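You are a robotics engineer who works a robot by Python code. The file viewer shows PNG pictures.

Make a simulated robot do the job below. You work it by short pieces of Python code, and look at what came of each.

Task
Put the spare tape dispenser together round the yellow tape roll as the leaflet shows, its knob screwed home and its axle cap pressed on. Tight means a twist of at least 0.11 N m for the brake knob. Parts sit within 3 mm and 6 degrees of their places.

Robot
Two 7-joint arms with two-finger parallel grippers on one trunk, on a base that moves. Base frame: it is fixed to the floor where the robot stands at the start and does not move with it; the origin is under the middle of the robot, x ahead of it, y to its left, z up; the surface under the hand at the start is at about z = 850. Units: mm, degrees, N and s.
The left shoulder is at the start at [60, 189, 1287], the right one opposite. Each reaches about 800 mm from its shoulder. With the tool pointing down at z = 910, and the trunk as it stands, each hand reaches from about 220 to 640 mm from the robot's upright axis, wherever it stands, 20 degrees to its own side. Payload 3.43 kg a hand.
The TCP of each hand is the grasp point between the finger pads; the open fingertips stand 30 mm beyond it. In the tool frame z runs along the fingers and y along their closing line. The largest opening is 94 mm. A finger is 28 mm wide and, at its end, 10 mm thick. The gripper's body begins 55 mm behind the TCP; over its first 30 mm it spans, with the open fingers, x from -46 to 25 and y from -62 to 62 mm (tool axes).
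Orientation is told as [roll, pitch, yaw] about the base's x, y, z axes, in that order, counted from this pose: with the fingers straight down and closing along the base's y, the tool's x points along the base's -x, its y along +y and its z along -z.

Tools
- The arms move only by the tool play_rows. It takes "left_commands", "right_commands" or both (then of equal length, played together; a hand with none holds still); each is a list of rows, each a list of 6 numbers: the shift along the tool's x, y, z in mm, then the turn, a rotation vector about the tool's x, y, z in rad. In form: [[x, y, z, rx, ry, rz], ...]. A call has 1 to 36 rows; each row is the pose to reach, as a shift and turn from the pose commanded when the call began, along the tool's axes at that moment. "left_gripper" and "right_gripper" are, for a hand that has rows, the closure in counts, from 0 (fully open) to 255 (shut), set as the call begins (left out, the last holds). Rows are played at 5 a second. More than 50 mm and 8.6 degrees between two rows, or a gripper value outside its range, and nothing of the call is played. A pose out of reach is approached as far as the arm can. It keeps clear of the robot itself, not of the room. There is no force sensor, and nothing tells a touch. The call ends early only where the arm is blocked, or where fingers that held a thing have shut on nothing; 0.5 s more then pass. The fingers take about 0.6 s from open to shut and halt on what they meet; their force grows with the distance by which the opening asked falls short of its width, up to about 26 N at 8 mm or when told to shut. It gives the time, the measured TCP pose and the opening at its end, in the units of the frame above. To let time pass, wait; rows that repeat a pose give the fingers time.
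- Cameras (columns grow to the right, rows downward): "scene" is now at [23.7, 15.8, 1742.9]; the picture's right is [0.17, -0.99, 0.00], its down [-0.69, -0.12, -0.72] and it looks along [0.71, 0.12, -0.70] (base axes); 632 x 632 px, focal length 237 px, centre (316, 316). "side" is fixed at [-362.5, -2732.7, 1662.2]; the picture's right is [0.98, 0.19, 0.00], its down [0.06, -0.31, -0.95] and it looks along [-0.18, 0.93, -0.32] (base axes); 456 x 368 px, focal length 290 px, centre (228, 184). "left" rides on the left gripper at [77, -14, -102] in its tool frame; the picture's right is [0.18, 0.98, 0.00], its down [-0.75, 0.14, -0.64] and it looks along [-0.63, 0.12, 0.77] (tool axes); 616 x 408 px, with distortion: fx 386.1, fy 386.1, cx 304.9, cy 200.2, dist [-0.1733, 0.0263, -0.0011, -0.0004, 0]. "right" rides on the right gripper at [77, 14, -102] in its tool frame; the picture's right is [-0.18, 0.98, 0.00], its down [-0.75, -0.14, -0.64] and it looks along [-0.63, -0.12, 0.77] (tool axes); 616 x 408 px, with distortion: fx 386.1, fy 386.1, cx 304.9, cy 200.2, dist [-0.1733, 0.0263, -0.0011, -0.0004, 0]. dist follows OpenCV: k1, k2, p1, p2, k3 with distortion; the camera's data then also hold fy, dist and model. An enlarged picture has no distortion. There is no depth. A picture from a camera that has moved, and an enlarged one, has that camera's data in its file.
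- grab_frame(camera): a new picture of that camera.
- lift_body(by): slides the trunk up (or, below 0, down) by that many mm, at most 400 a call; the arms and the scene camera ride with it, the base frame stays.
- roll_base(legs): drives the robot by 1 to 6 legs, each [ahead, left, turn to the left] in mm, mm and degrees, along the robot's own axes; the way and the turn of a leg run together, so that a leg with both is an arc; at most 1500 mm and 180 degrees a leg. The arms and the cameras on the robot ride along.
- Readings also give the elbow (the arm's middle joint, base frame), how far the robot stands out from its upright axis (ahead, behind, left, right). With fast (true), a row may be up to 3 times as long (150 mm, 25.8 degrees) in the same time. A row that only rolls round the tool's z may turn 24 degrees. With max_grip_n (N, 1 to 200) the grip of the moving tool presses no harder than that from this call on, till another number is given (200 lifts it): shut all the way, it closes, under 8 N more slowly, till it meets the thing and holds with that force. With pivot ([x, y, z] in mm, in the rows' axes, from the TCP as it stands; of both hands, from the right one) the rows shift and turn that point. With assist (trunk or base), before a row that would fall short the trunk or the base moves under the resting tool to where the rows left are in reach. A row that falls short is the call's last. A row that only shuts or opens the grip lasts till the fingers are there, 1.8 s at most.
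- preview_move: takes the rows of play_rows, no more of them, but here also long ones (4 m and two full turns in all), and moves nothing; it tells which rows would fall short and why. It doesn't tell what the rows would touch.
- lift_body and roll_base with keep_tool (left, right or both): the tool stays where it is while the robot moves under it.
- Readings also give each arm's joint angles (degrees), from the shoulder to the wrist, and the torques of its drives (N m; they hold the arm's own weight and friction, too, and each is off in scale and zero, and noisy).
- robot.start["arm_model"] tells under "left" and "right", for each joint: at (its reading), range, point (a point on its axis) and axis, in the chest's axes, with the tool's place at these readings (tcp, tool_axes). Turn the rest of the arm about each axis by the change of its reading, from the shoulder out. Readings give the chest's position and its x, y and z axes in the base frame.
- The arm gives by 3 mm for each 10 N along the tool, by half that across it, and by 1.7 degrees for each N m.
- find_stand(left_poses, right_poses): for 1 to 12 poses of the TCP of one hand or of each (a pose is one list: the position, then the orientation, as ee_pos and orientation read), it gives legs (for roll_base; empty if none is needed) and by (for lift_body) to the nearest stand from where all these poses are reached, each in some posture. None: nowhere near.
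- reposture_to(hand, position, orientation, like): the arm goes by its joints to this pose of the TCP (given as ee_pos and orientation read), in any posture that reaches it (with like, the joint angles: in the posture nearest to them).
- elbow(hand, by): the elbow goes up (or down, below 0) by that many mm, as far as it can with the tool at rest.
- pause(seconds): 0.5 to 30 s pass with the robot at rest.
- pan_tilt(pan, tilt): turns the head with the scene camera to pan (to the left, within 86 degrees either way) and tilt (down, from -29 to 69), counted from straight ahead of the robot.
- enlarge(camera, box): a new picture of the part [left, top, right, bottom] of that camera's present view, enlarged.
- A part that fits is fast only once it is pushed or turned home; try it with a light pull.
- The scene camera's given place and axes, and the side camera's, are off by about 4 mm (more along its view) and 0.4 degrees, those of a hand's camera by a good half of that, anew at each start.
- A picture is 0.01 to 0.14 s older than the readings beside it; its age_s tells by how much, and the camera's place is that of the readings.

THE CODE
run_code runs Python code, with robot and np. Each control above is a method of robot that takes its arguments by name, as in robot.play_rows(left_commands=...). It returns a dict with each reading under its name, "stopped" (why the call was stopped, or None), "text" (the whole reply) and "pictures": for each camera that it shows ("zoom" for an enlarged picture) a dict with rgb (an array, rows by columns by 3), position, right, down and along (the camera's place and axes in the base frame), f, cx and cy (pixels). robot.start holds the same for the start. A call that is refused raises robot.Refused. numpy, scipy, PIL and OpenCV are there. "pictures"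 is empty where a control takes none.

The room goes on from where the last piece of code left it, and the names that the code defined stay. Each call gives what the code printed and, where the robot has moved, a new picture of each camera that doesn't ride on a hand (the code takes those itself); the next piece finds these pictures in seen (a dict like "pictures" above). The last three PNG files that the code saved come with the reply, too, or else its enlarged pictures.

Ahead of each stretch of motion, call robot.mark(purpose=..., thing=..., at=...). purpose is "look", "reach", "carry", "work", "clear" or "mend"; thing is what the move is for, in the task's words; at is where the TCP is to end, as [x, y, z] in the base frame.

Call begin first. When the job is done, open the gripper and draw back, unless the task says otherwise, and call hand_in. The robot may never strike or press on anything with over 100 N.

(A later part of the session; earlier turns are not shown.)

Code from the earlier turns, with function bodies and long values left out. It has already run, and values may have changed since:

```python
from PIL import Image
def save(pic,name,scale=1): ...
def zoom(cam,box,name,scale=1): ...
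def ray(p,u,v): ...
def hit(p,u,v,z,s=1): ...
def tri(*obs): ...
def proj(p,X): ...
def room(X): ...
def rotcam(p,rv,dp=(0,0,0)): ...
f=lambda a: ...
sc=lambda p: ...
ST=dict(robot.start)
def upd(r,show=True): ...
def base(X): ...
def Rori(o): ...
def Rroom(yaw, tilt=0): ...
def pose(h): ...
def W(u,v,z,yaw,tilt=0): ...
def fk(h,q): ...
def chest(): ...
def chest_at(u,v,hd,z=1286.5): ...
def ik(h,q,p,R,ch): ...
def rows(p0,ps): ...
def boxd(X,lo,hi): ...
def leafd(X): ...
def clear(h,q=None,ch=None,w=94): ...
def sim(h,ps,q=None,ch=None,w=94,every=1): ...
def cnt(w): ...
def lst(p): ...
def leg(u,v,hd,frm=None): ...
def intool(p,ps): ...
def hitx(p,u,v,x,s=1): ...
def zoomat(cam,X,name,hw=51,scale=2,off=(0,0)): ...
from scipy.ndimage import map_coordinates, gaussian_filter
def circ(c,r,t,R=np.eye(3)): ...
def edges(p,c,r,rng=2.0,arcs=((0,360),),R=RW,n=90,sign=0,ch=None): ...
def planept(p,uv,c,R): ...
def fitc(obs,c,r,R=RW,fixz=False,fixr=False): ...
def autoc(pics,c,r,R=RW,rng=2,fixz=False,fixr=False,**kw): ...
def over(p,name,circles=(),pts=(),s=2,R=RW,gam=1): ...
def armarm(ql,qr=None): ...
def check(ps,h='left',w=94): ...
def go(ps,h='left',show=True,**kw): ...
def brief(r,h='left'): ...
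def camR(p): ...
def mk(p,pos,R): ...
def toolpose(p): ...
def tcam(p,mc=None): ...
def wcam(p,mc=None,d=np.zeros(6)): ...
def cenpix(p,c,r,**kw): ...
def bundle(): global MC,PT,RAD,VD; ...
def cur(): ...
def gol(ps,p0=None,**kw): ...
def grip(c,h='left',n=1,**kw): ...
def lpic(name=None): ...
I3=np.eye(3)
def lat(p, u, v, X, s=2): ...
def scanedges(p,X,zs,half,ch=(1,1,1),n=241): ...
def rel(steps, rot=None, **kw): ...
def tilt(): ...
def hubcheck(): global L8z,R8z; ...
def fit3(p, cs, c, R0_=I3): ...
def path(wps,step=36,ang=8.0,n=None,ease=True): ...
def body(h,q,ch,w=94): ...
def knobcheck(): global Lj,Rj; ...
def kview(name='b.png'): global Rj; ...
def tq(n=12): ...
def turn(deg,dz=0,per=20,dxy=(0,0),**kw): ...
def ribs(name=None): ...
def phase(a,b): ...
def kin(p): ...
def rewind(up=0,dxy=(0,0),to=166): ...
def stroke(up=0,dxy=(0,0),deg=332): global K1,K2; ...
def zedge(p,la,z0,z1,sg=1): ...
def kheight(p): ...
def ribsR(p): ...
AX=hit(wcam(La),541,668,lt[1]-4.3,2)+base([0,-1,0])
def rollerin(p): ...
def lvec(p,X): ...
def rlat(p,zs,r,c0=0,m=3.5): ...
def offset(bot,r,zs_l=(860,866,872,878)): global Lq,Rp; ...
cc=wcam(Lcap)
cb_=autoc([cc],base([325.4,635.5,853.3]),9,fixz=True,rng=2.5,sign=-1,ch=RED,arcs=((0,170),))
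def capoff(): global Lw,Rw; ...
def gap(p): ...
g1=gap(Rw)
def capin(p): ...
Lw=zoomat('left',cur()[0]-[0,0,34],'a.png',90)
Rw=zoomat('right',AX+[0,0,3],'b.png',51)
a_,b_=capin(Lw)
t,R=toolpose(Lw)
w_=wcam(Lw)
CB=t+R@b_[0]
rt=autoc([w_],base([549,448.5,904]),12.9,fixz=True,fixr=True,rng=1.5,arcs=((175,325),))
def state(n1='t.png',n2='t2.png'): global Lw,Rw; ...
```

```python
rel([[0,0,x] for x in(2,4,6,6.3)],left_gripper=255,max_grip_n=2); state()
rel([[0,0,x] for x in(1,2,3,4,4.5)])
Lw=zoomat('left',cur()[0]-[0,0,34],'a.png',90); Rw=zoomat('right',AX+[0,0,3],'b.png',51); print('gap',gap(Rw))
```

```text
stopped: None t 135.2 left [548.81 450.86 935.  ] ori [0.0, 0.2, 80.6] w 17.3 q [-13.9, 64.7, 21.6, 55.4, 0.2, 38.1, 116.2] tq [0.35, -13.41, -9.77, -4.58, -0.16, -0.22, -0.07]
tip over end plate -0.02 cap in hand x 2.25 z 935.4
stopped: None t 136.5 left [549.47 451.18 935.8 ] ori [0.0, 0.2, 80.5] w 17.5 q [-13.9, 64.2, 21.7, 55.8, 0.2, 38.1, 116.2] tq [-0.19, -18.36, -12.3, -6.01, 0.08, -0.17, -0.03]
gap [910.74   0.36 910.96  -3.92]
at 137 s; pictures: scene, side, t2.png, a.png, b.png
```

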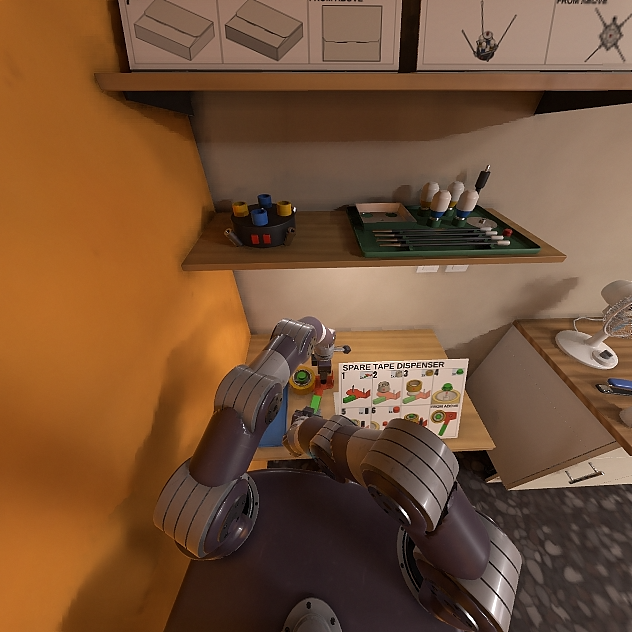

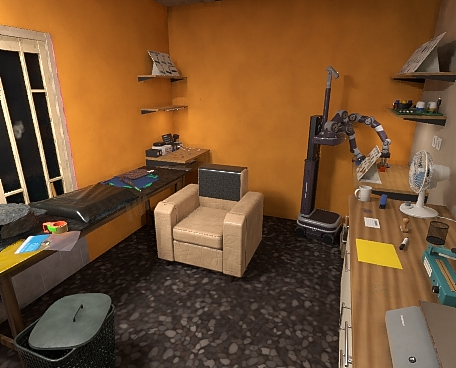

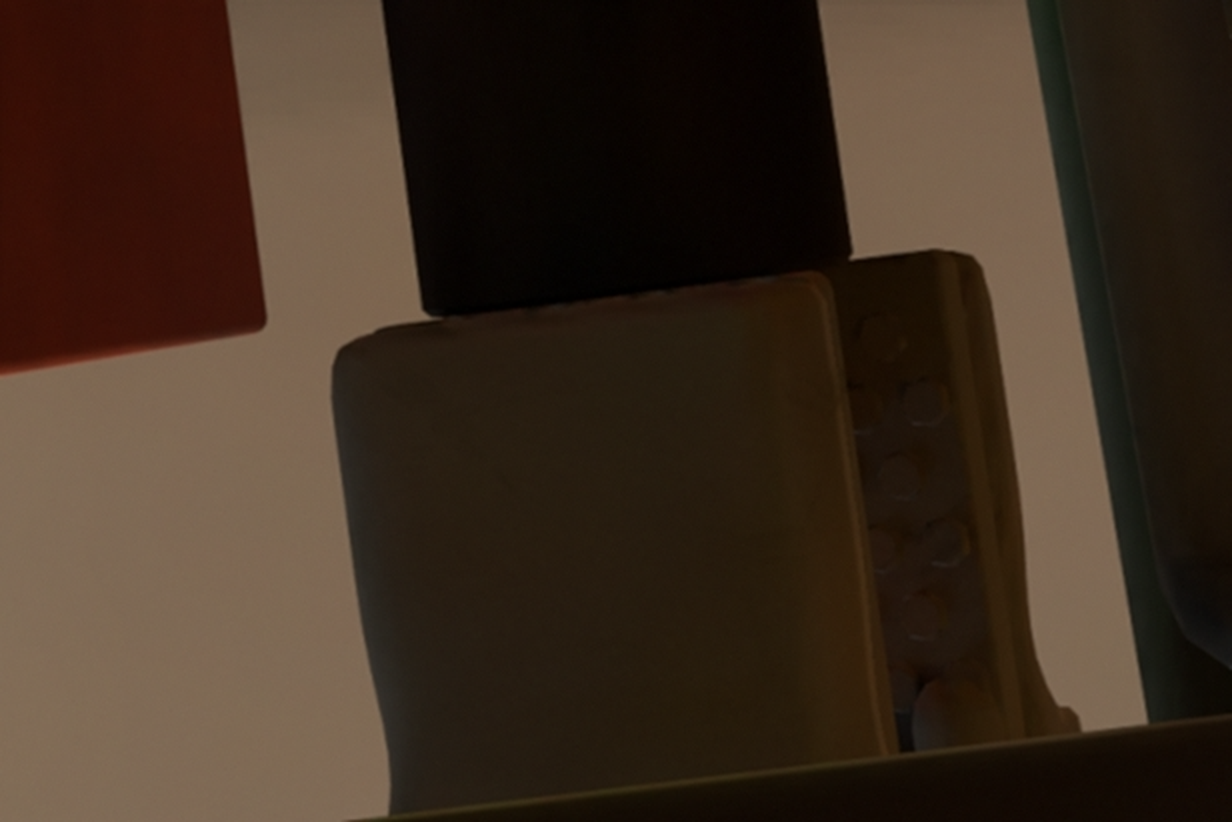

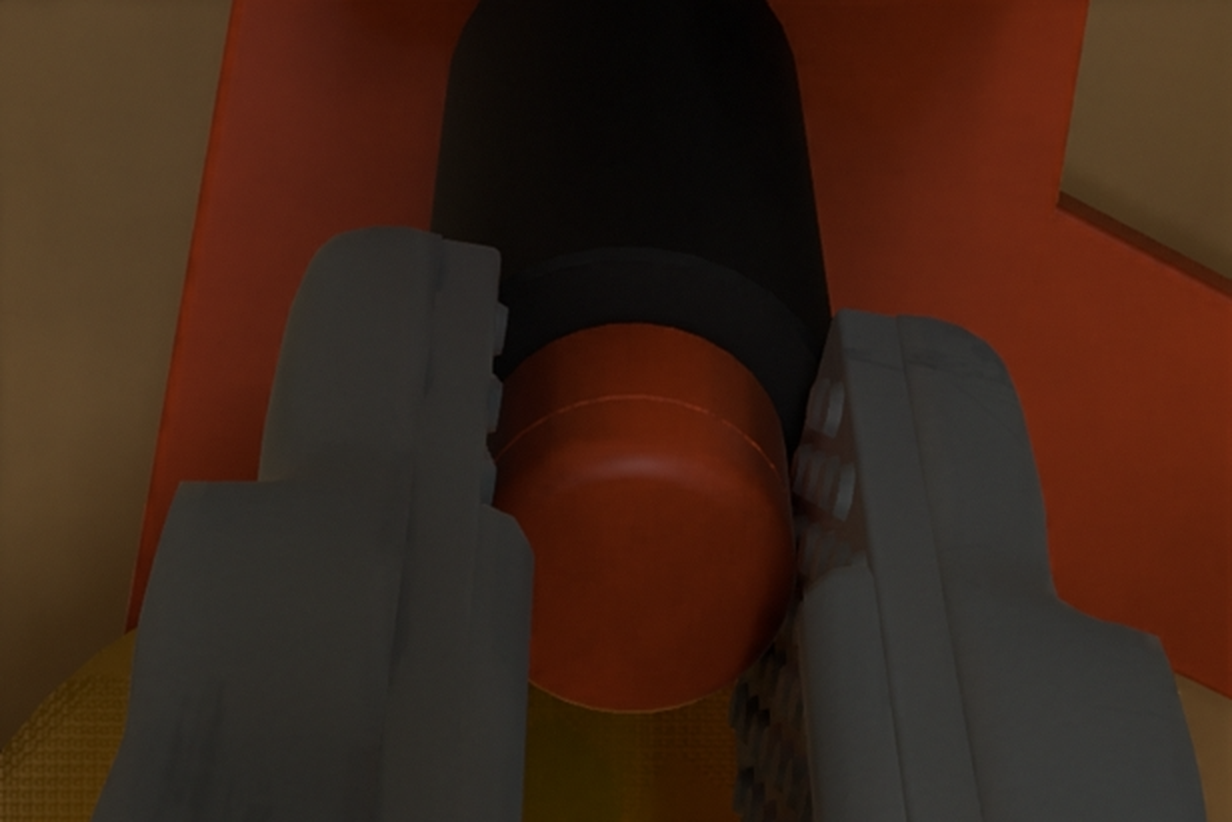

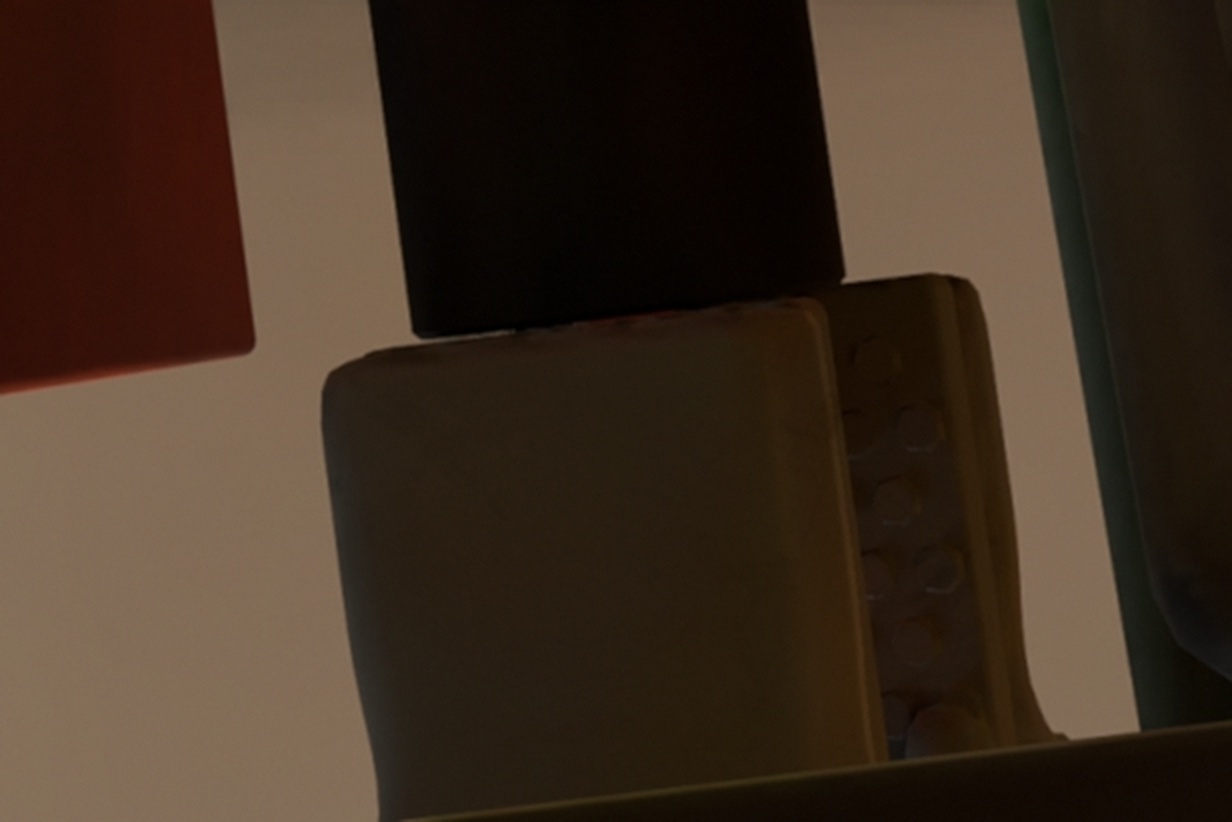

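```python
rel([[-0.2,0,-1.3],[-0.3,0,-2.6]])
robot.mark(purpose='clear',thing='axle cap',at=lst(base([470,640,1040])))
grip(cnt(50),max_grip_n=200)
p0=cur(); a=room(p0[0])
ps=path([p0,W(a[0],a[1],975,90),W(530,540,1015,72),W(470,650,1040,45)],step=36)
if ST['left_gripper_width']>40 and check(ps,w=50): gol(ps,p0)
Rw=zoomat('right',AX+[0,0,3],'a.png',51); print('gap',gap(Rw))
Rz=robot.grab_frame(camera='right')['pictures']['right']; Rz2=zoomat('right',base([546,500,890]),'b.png',190)
Sz=zoomat('scene',base([544,505,890]),'c.png',27,1.5)
kview('t.png'); print('knob top over roll',kheight(Rj))
for n_ in('a.png','b.png','c.png'):
    im=Image.open(n_); (im.rotate(180) if n_!='c.png' else im.copy()).save(n_)
```

```text
stopped: None t 137.2 left [549.37 451.16 935.2 ] ori [0.0, 0.2, 80.5] w 17.5 q [-13.8, 64.5, 21.7, 55.6, 0.3, 37.9, 116.1] tq [0.39, -16.41, -11.37, -5.31, 0.06, -0.17, -0.05]
stopped: None t 137.9 left [548.99 451.   935.3 ] ori [0.1, 0.3, 80.6] w 50.6 q [-13.9, 64.5, 21.7, 55.7, 0.3, 38.0, 116.1] tq [-0.64, -15.52, -10.96, -5.25, 0.07, -0.08, 0.04]
check 10 rows {'leaf': (36, 'body'), 'table': (65, 'fing'), 'lwall': (67, 'up1'), 'shelf': (91, 'fore')} arm (84, 'up1', 'up2') q [ 9. 25. 36. 93.  0. 25. 49.] e 0.2 every row is in reach
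stopped: None t 140.4 left [ 470.44  651.38 1038.9 ] ori [-0.3, -0.4, 35.4] w 50.6 q [8.8, 25.1, 36.2, 94.3, -0.4, 23.9, 49.0] tq [-0.61, -11.74, -9.73, -3.9, 0.1, -0.05, -0.06]
gap [909.56   0.7  909.56   0.6 ]
knob top over roll 14.1
at 140 s; pictures: scene, side, a.png, b.png, c.png
```

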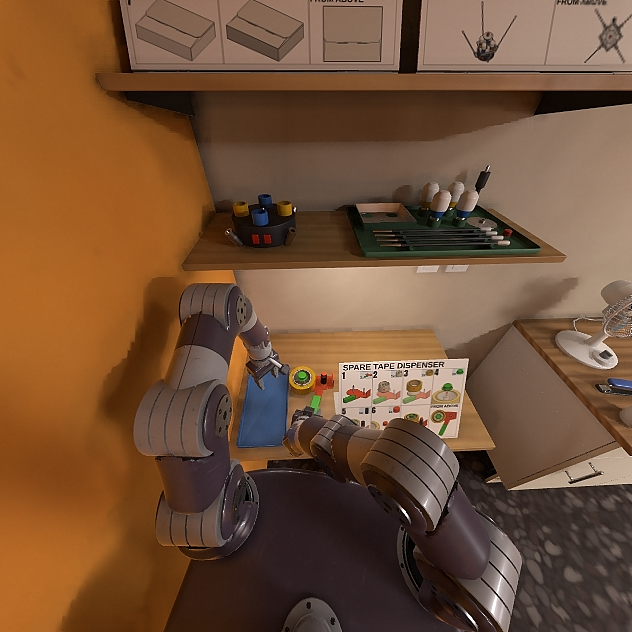

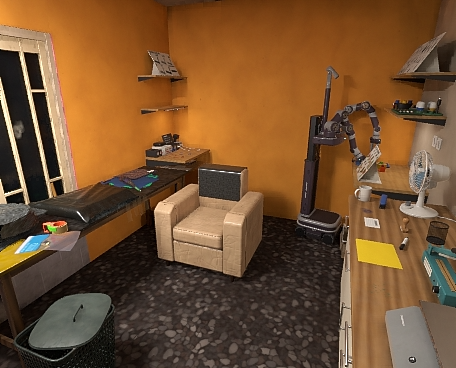

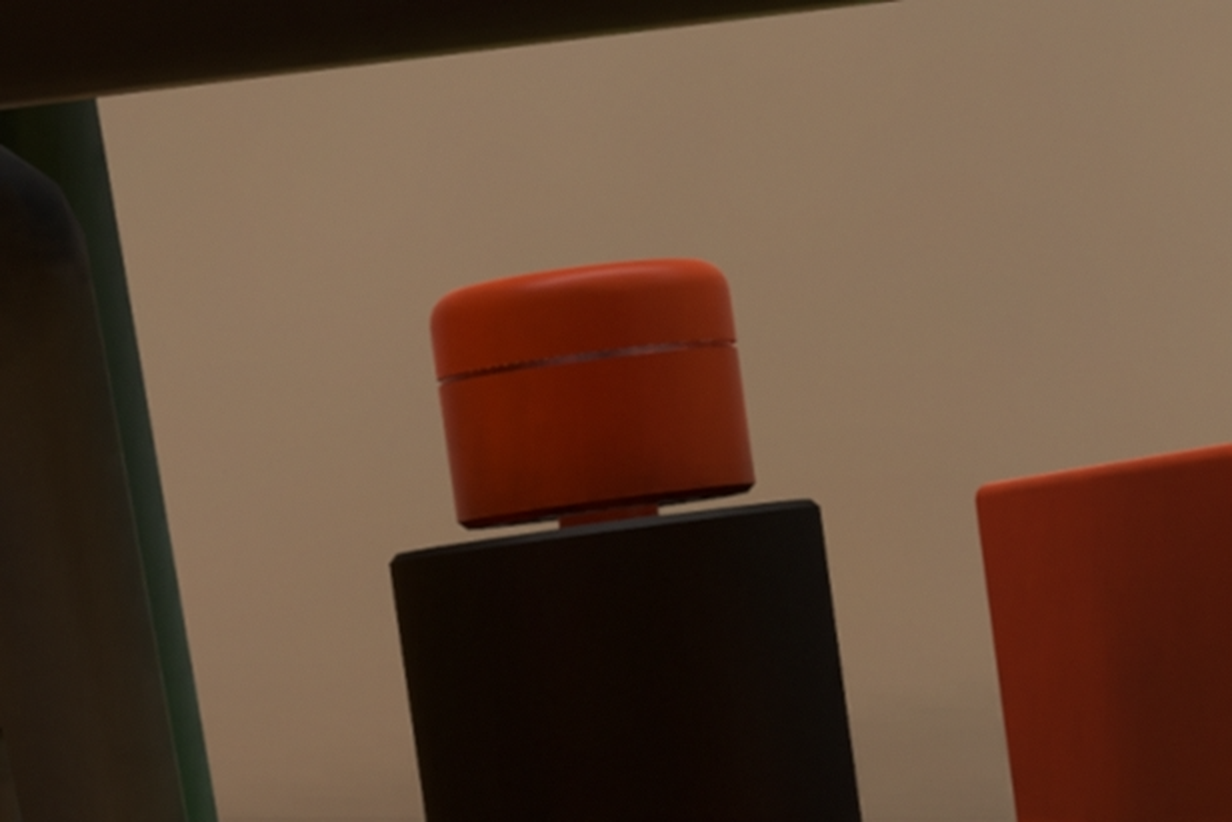

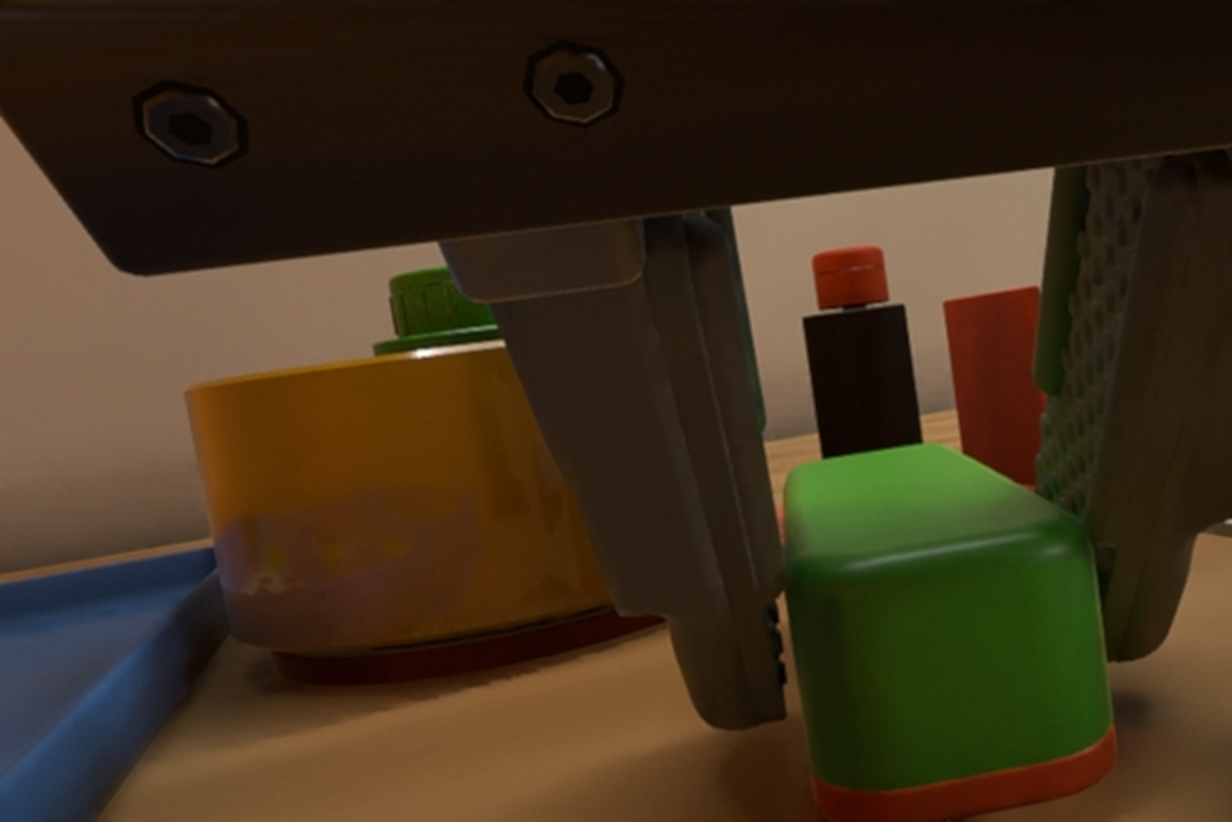

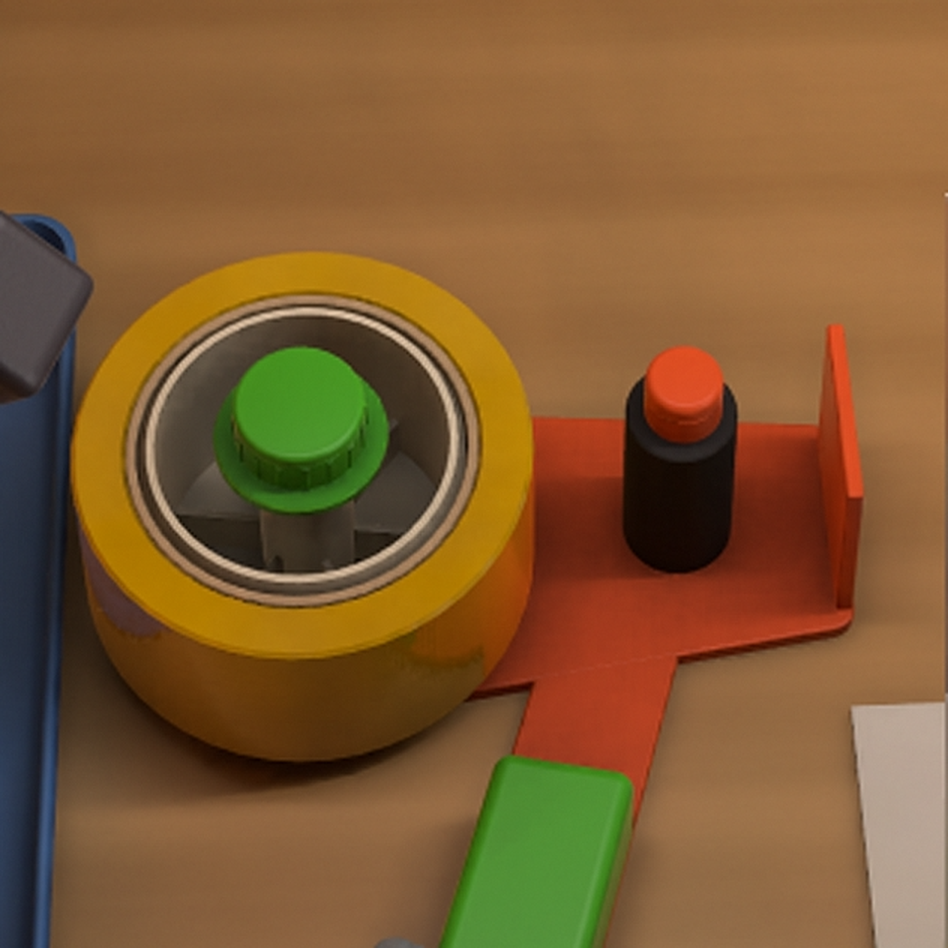

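```python
p0=pose('right'); a=room(p0[0])
ps=path([p0,W(a[0]-10,a[1]+3,915,-18,45),W(a[0]-25,a[1]+14,965,-15,40)],step=30)
if check(ps,'right',w=60):
    robot.mark(purpose='clear',thing='dispenser frame (handle)',at=lst(ps[-1][0]))
    r=robot.play_rows(right_commands=[[0]*6]*3+rows(p0,ps),right_gripper=cnt(60)); upd(r)
Sz=zoom('scene',[225,340,375,470],'a.png',1.5)
Sy=zoomat('scene',base([520,505,890]),'b.png',32,1.5)
zs5=zoom('side',[345,130,421,191],'c.png',2.5)
```

```text
check 5 rows {'table': (11, 'fing'), 'leaf': (37, 'fing')} arm (85, 'cam', 'body') q [-59.  20.  89.  45. -84.  35. 138.] e 0.2 every row is in reach
stopped: None t 142.7
left room [ 470.64  651.41 1038.8 ] ori [-0.1, -0.3, 35.3] w 50.6 q [8.7, 25.2, 36.2, 94.2, -0.6, 24.1, 49.3] tq [-0.23, -11.81, -9.52, -3.57, 0.08, -0.15, 0.0]
right room [378.67 517.6  964.1 ] ori [0.2, -40.2, -24.6] w 60.4 q [-59.3, 19.3, 90.6, 44.6, -85.0, 34.6, 138.7] tq [-0.48, -9.54, -8.07, -2.2, -0.12, 0.59, 0.02]
base [  2.17 500.83] -12.5 chest z 1287.9
at 143 s; pictures: scene, side, a.png, b.png, c.png
```

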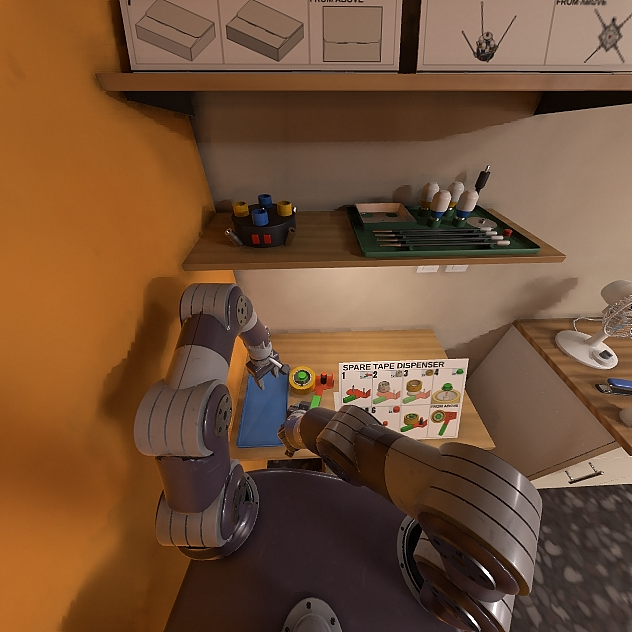

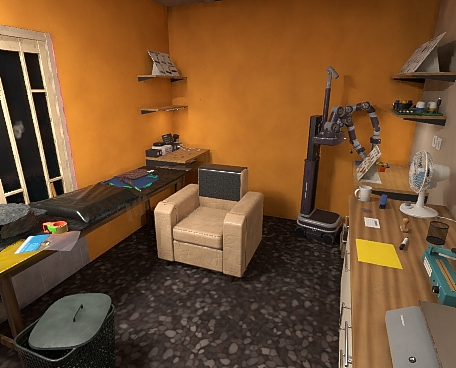

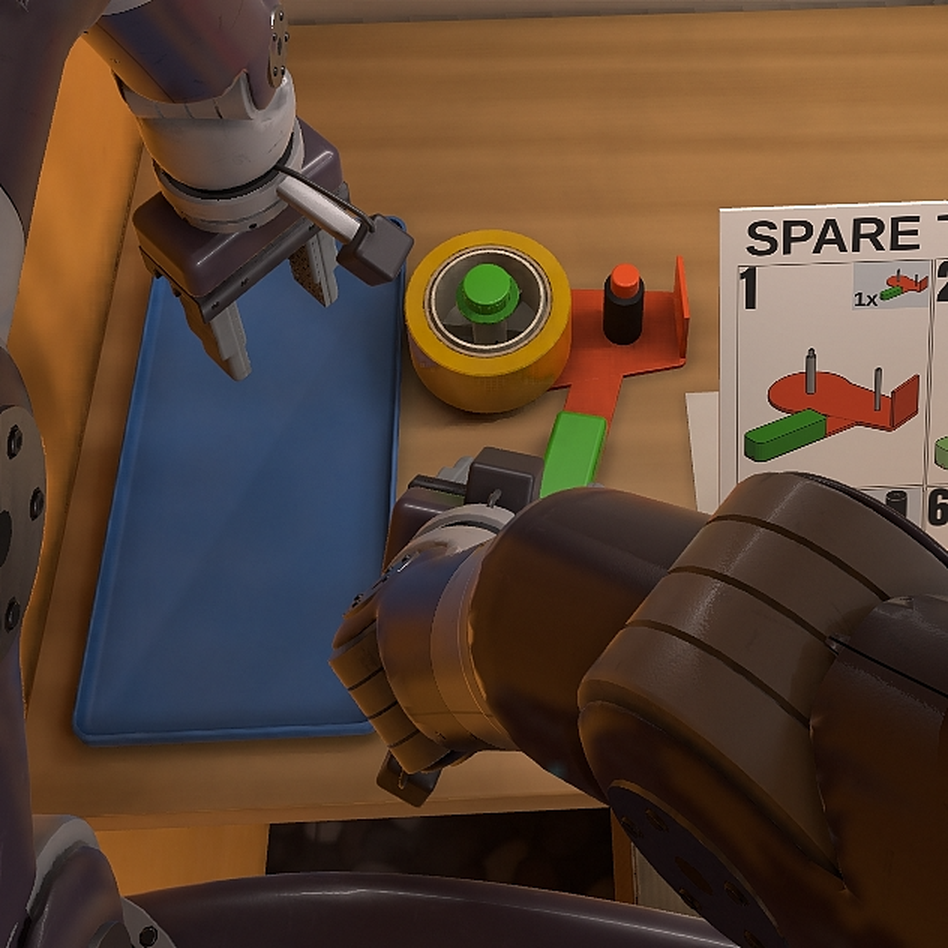

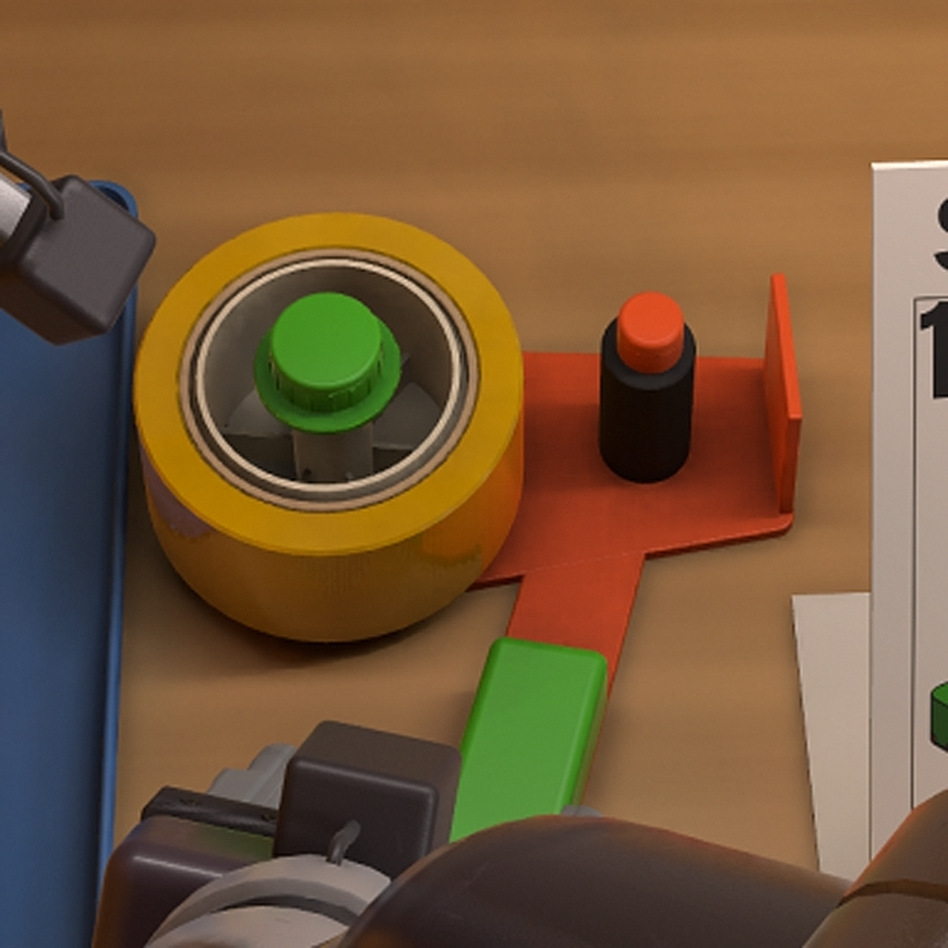

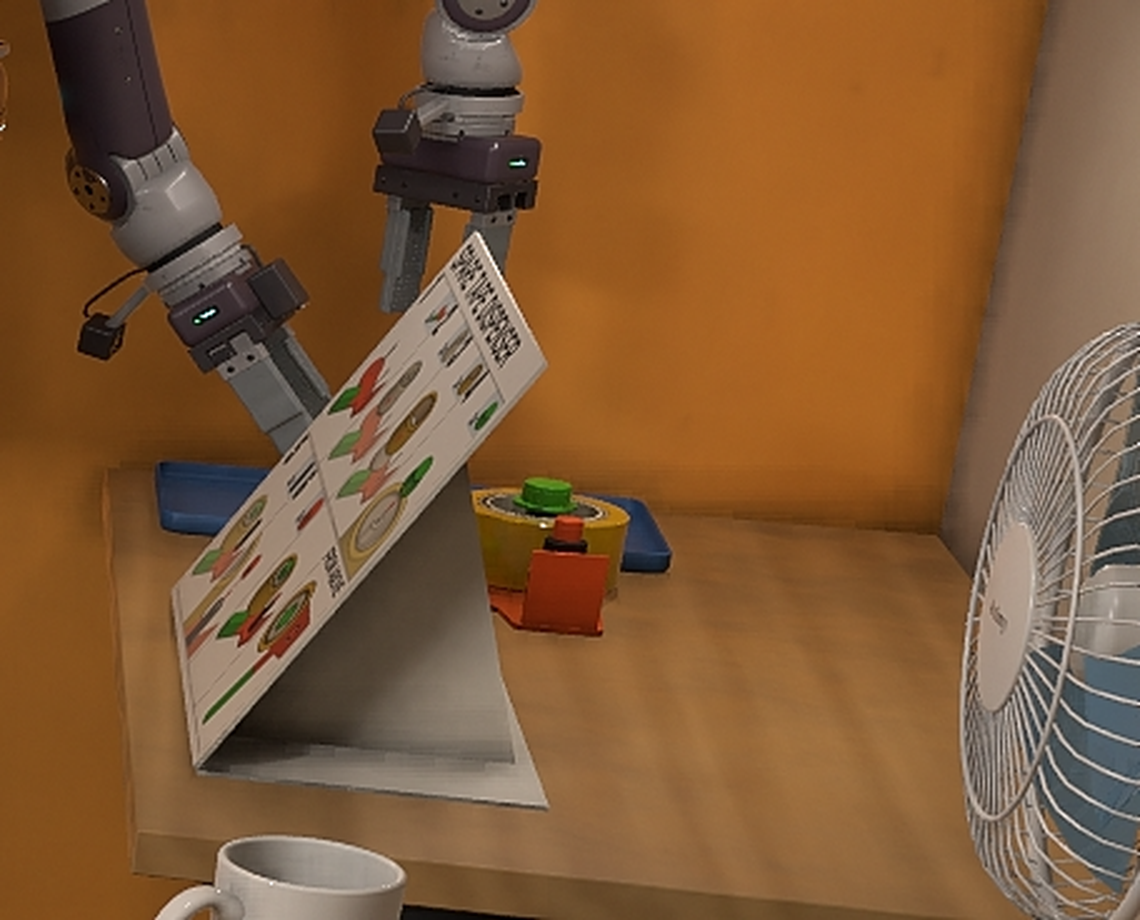

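Request:
hand_in()

```text
Handed in.
```

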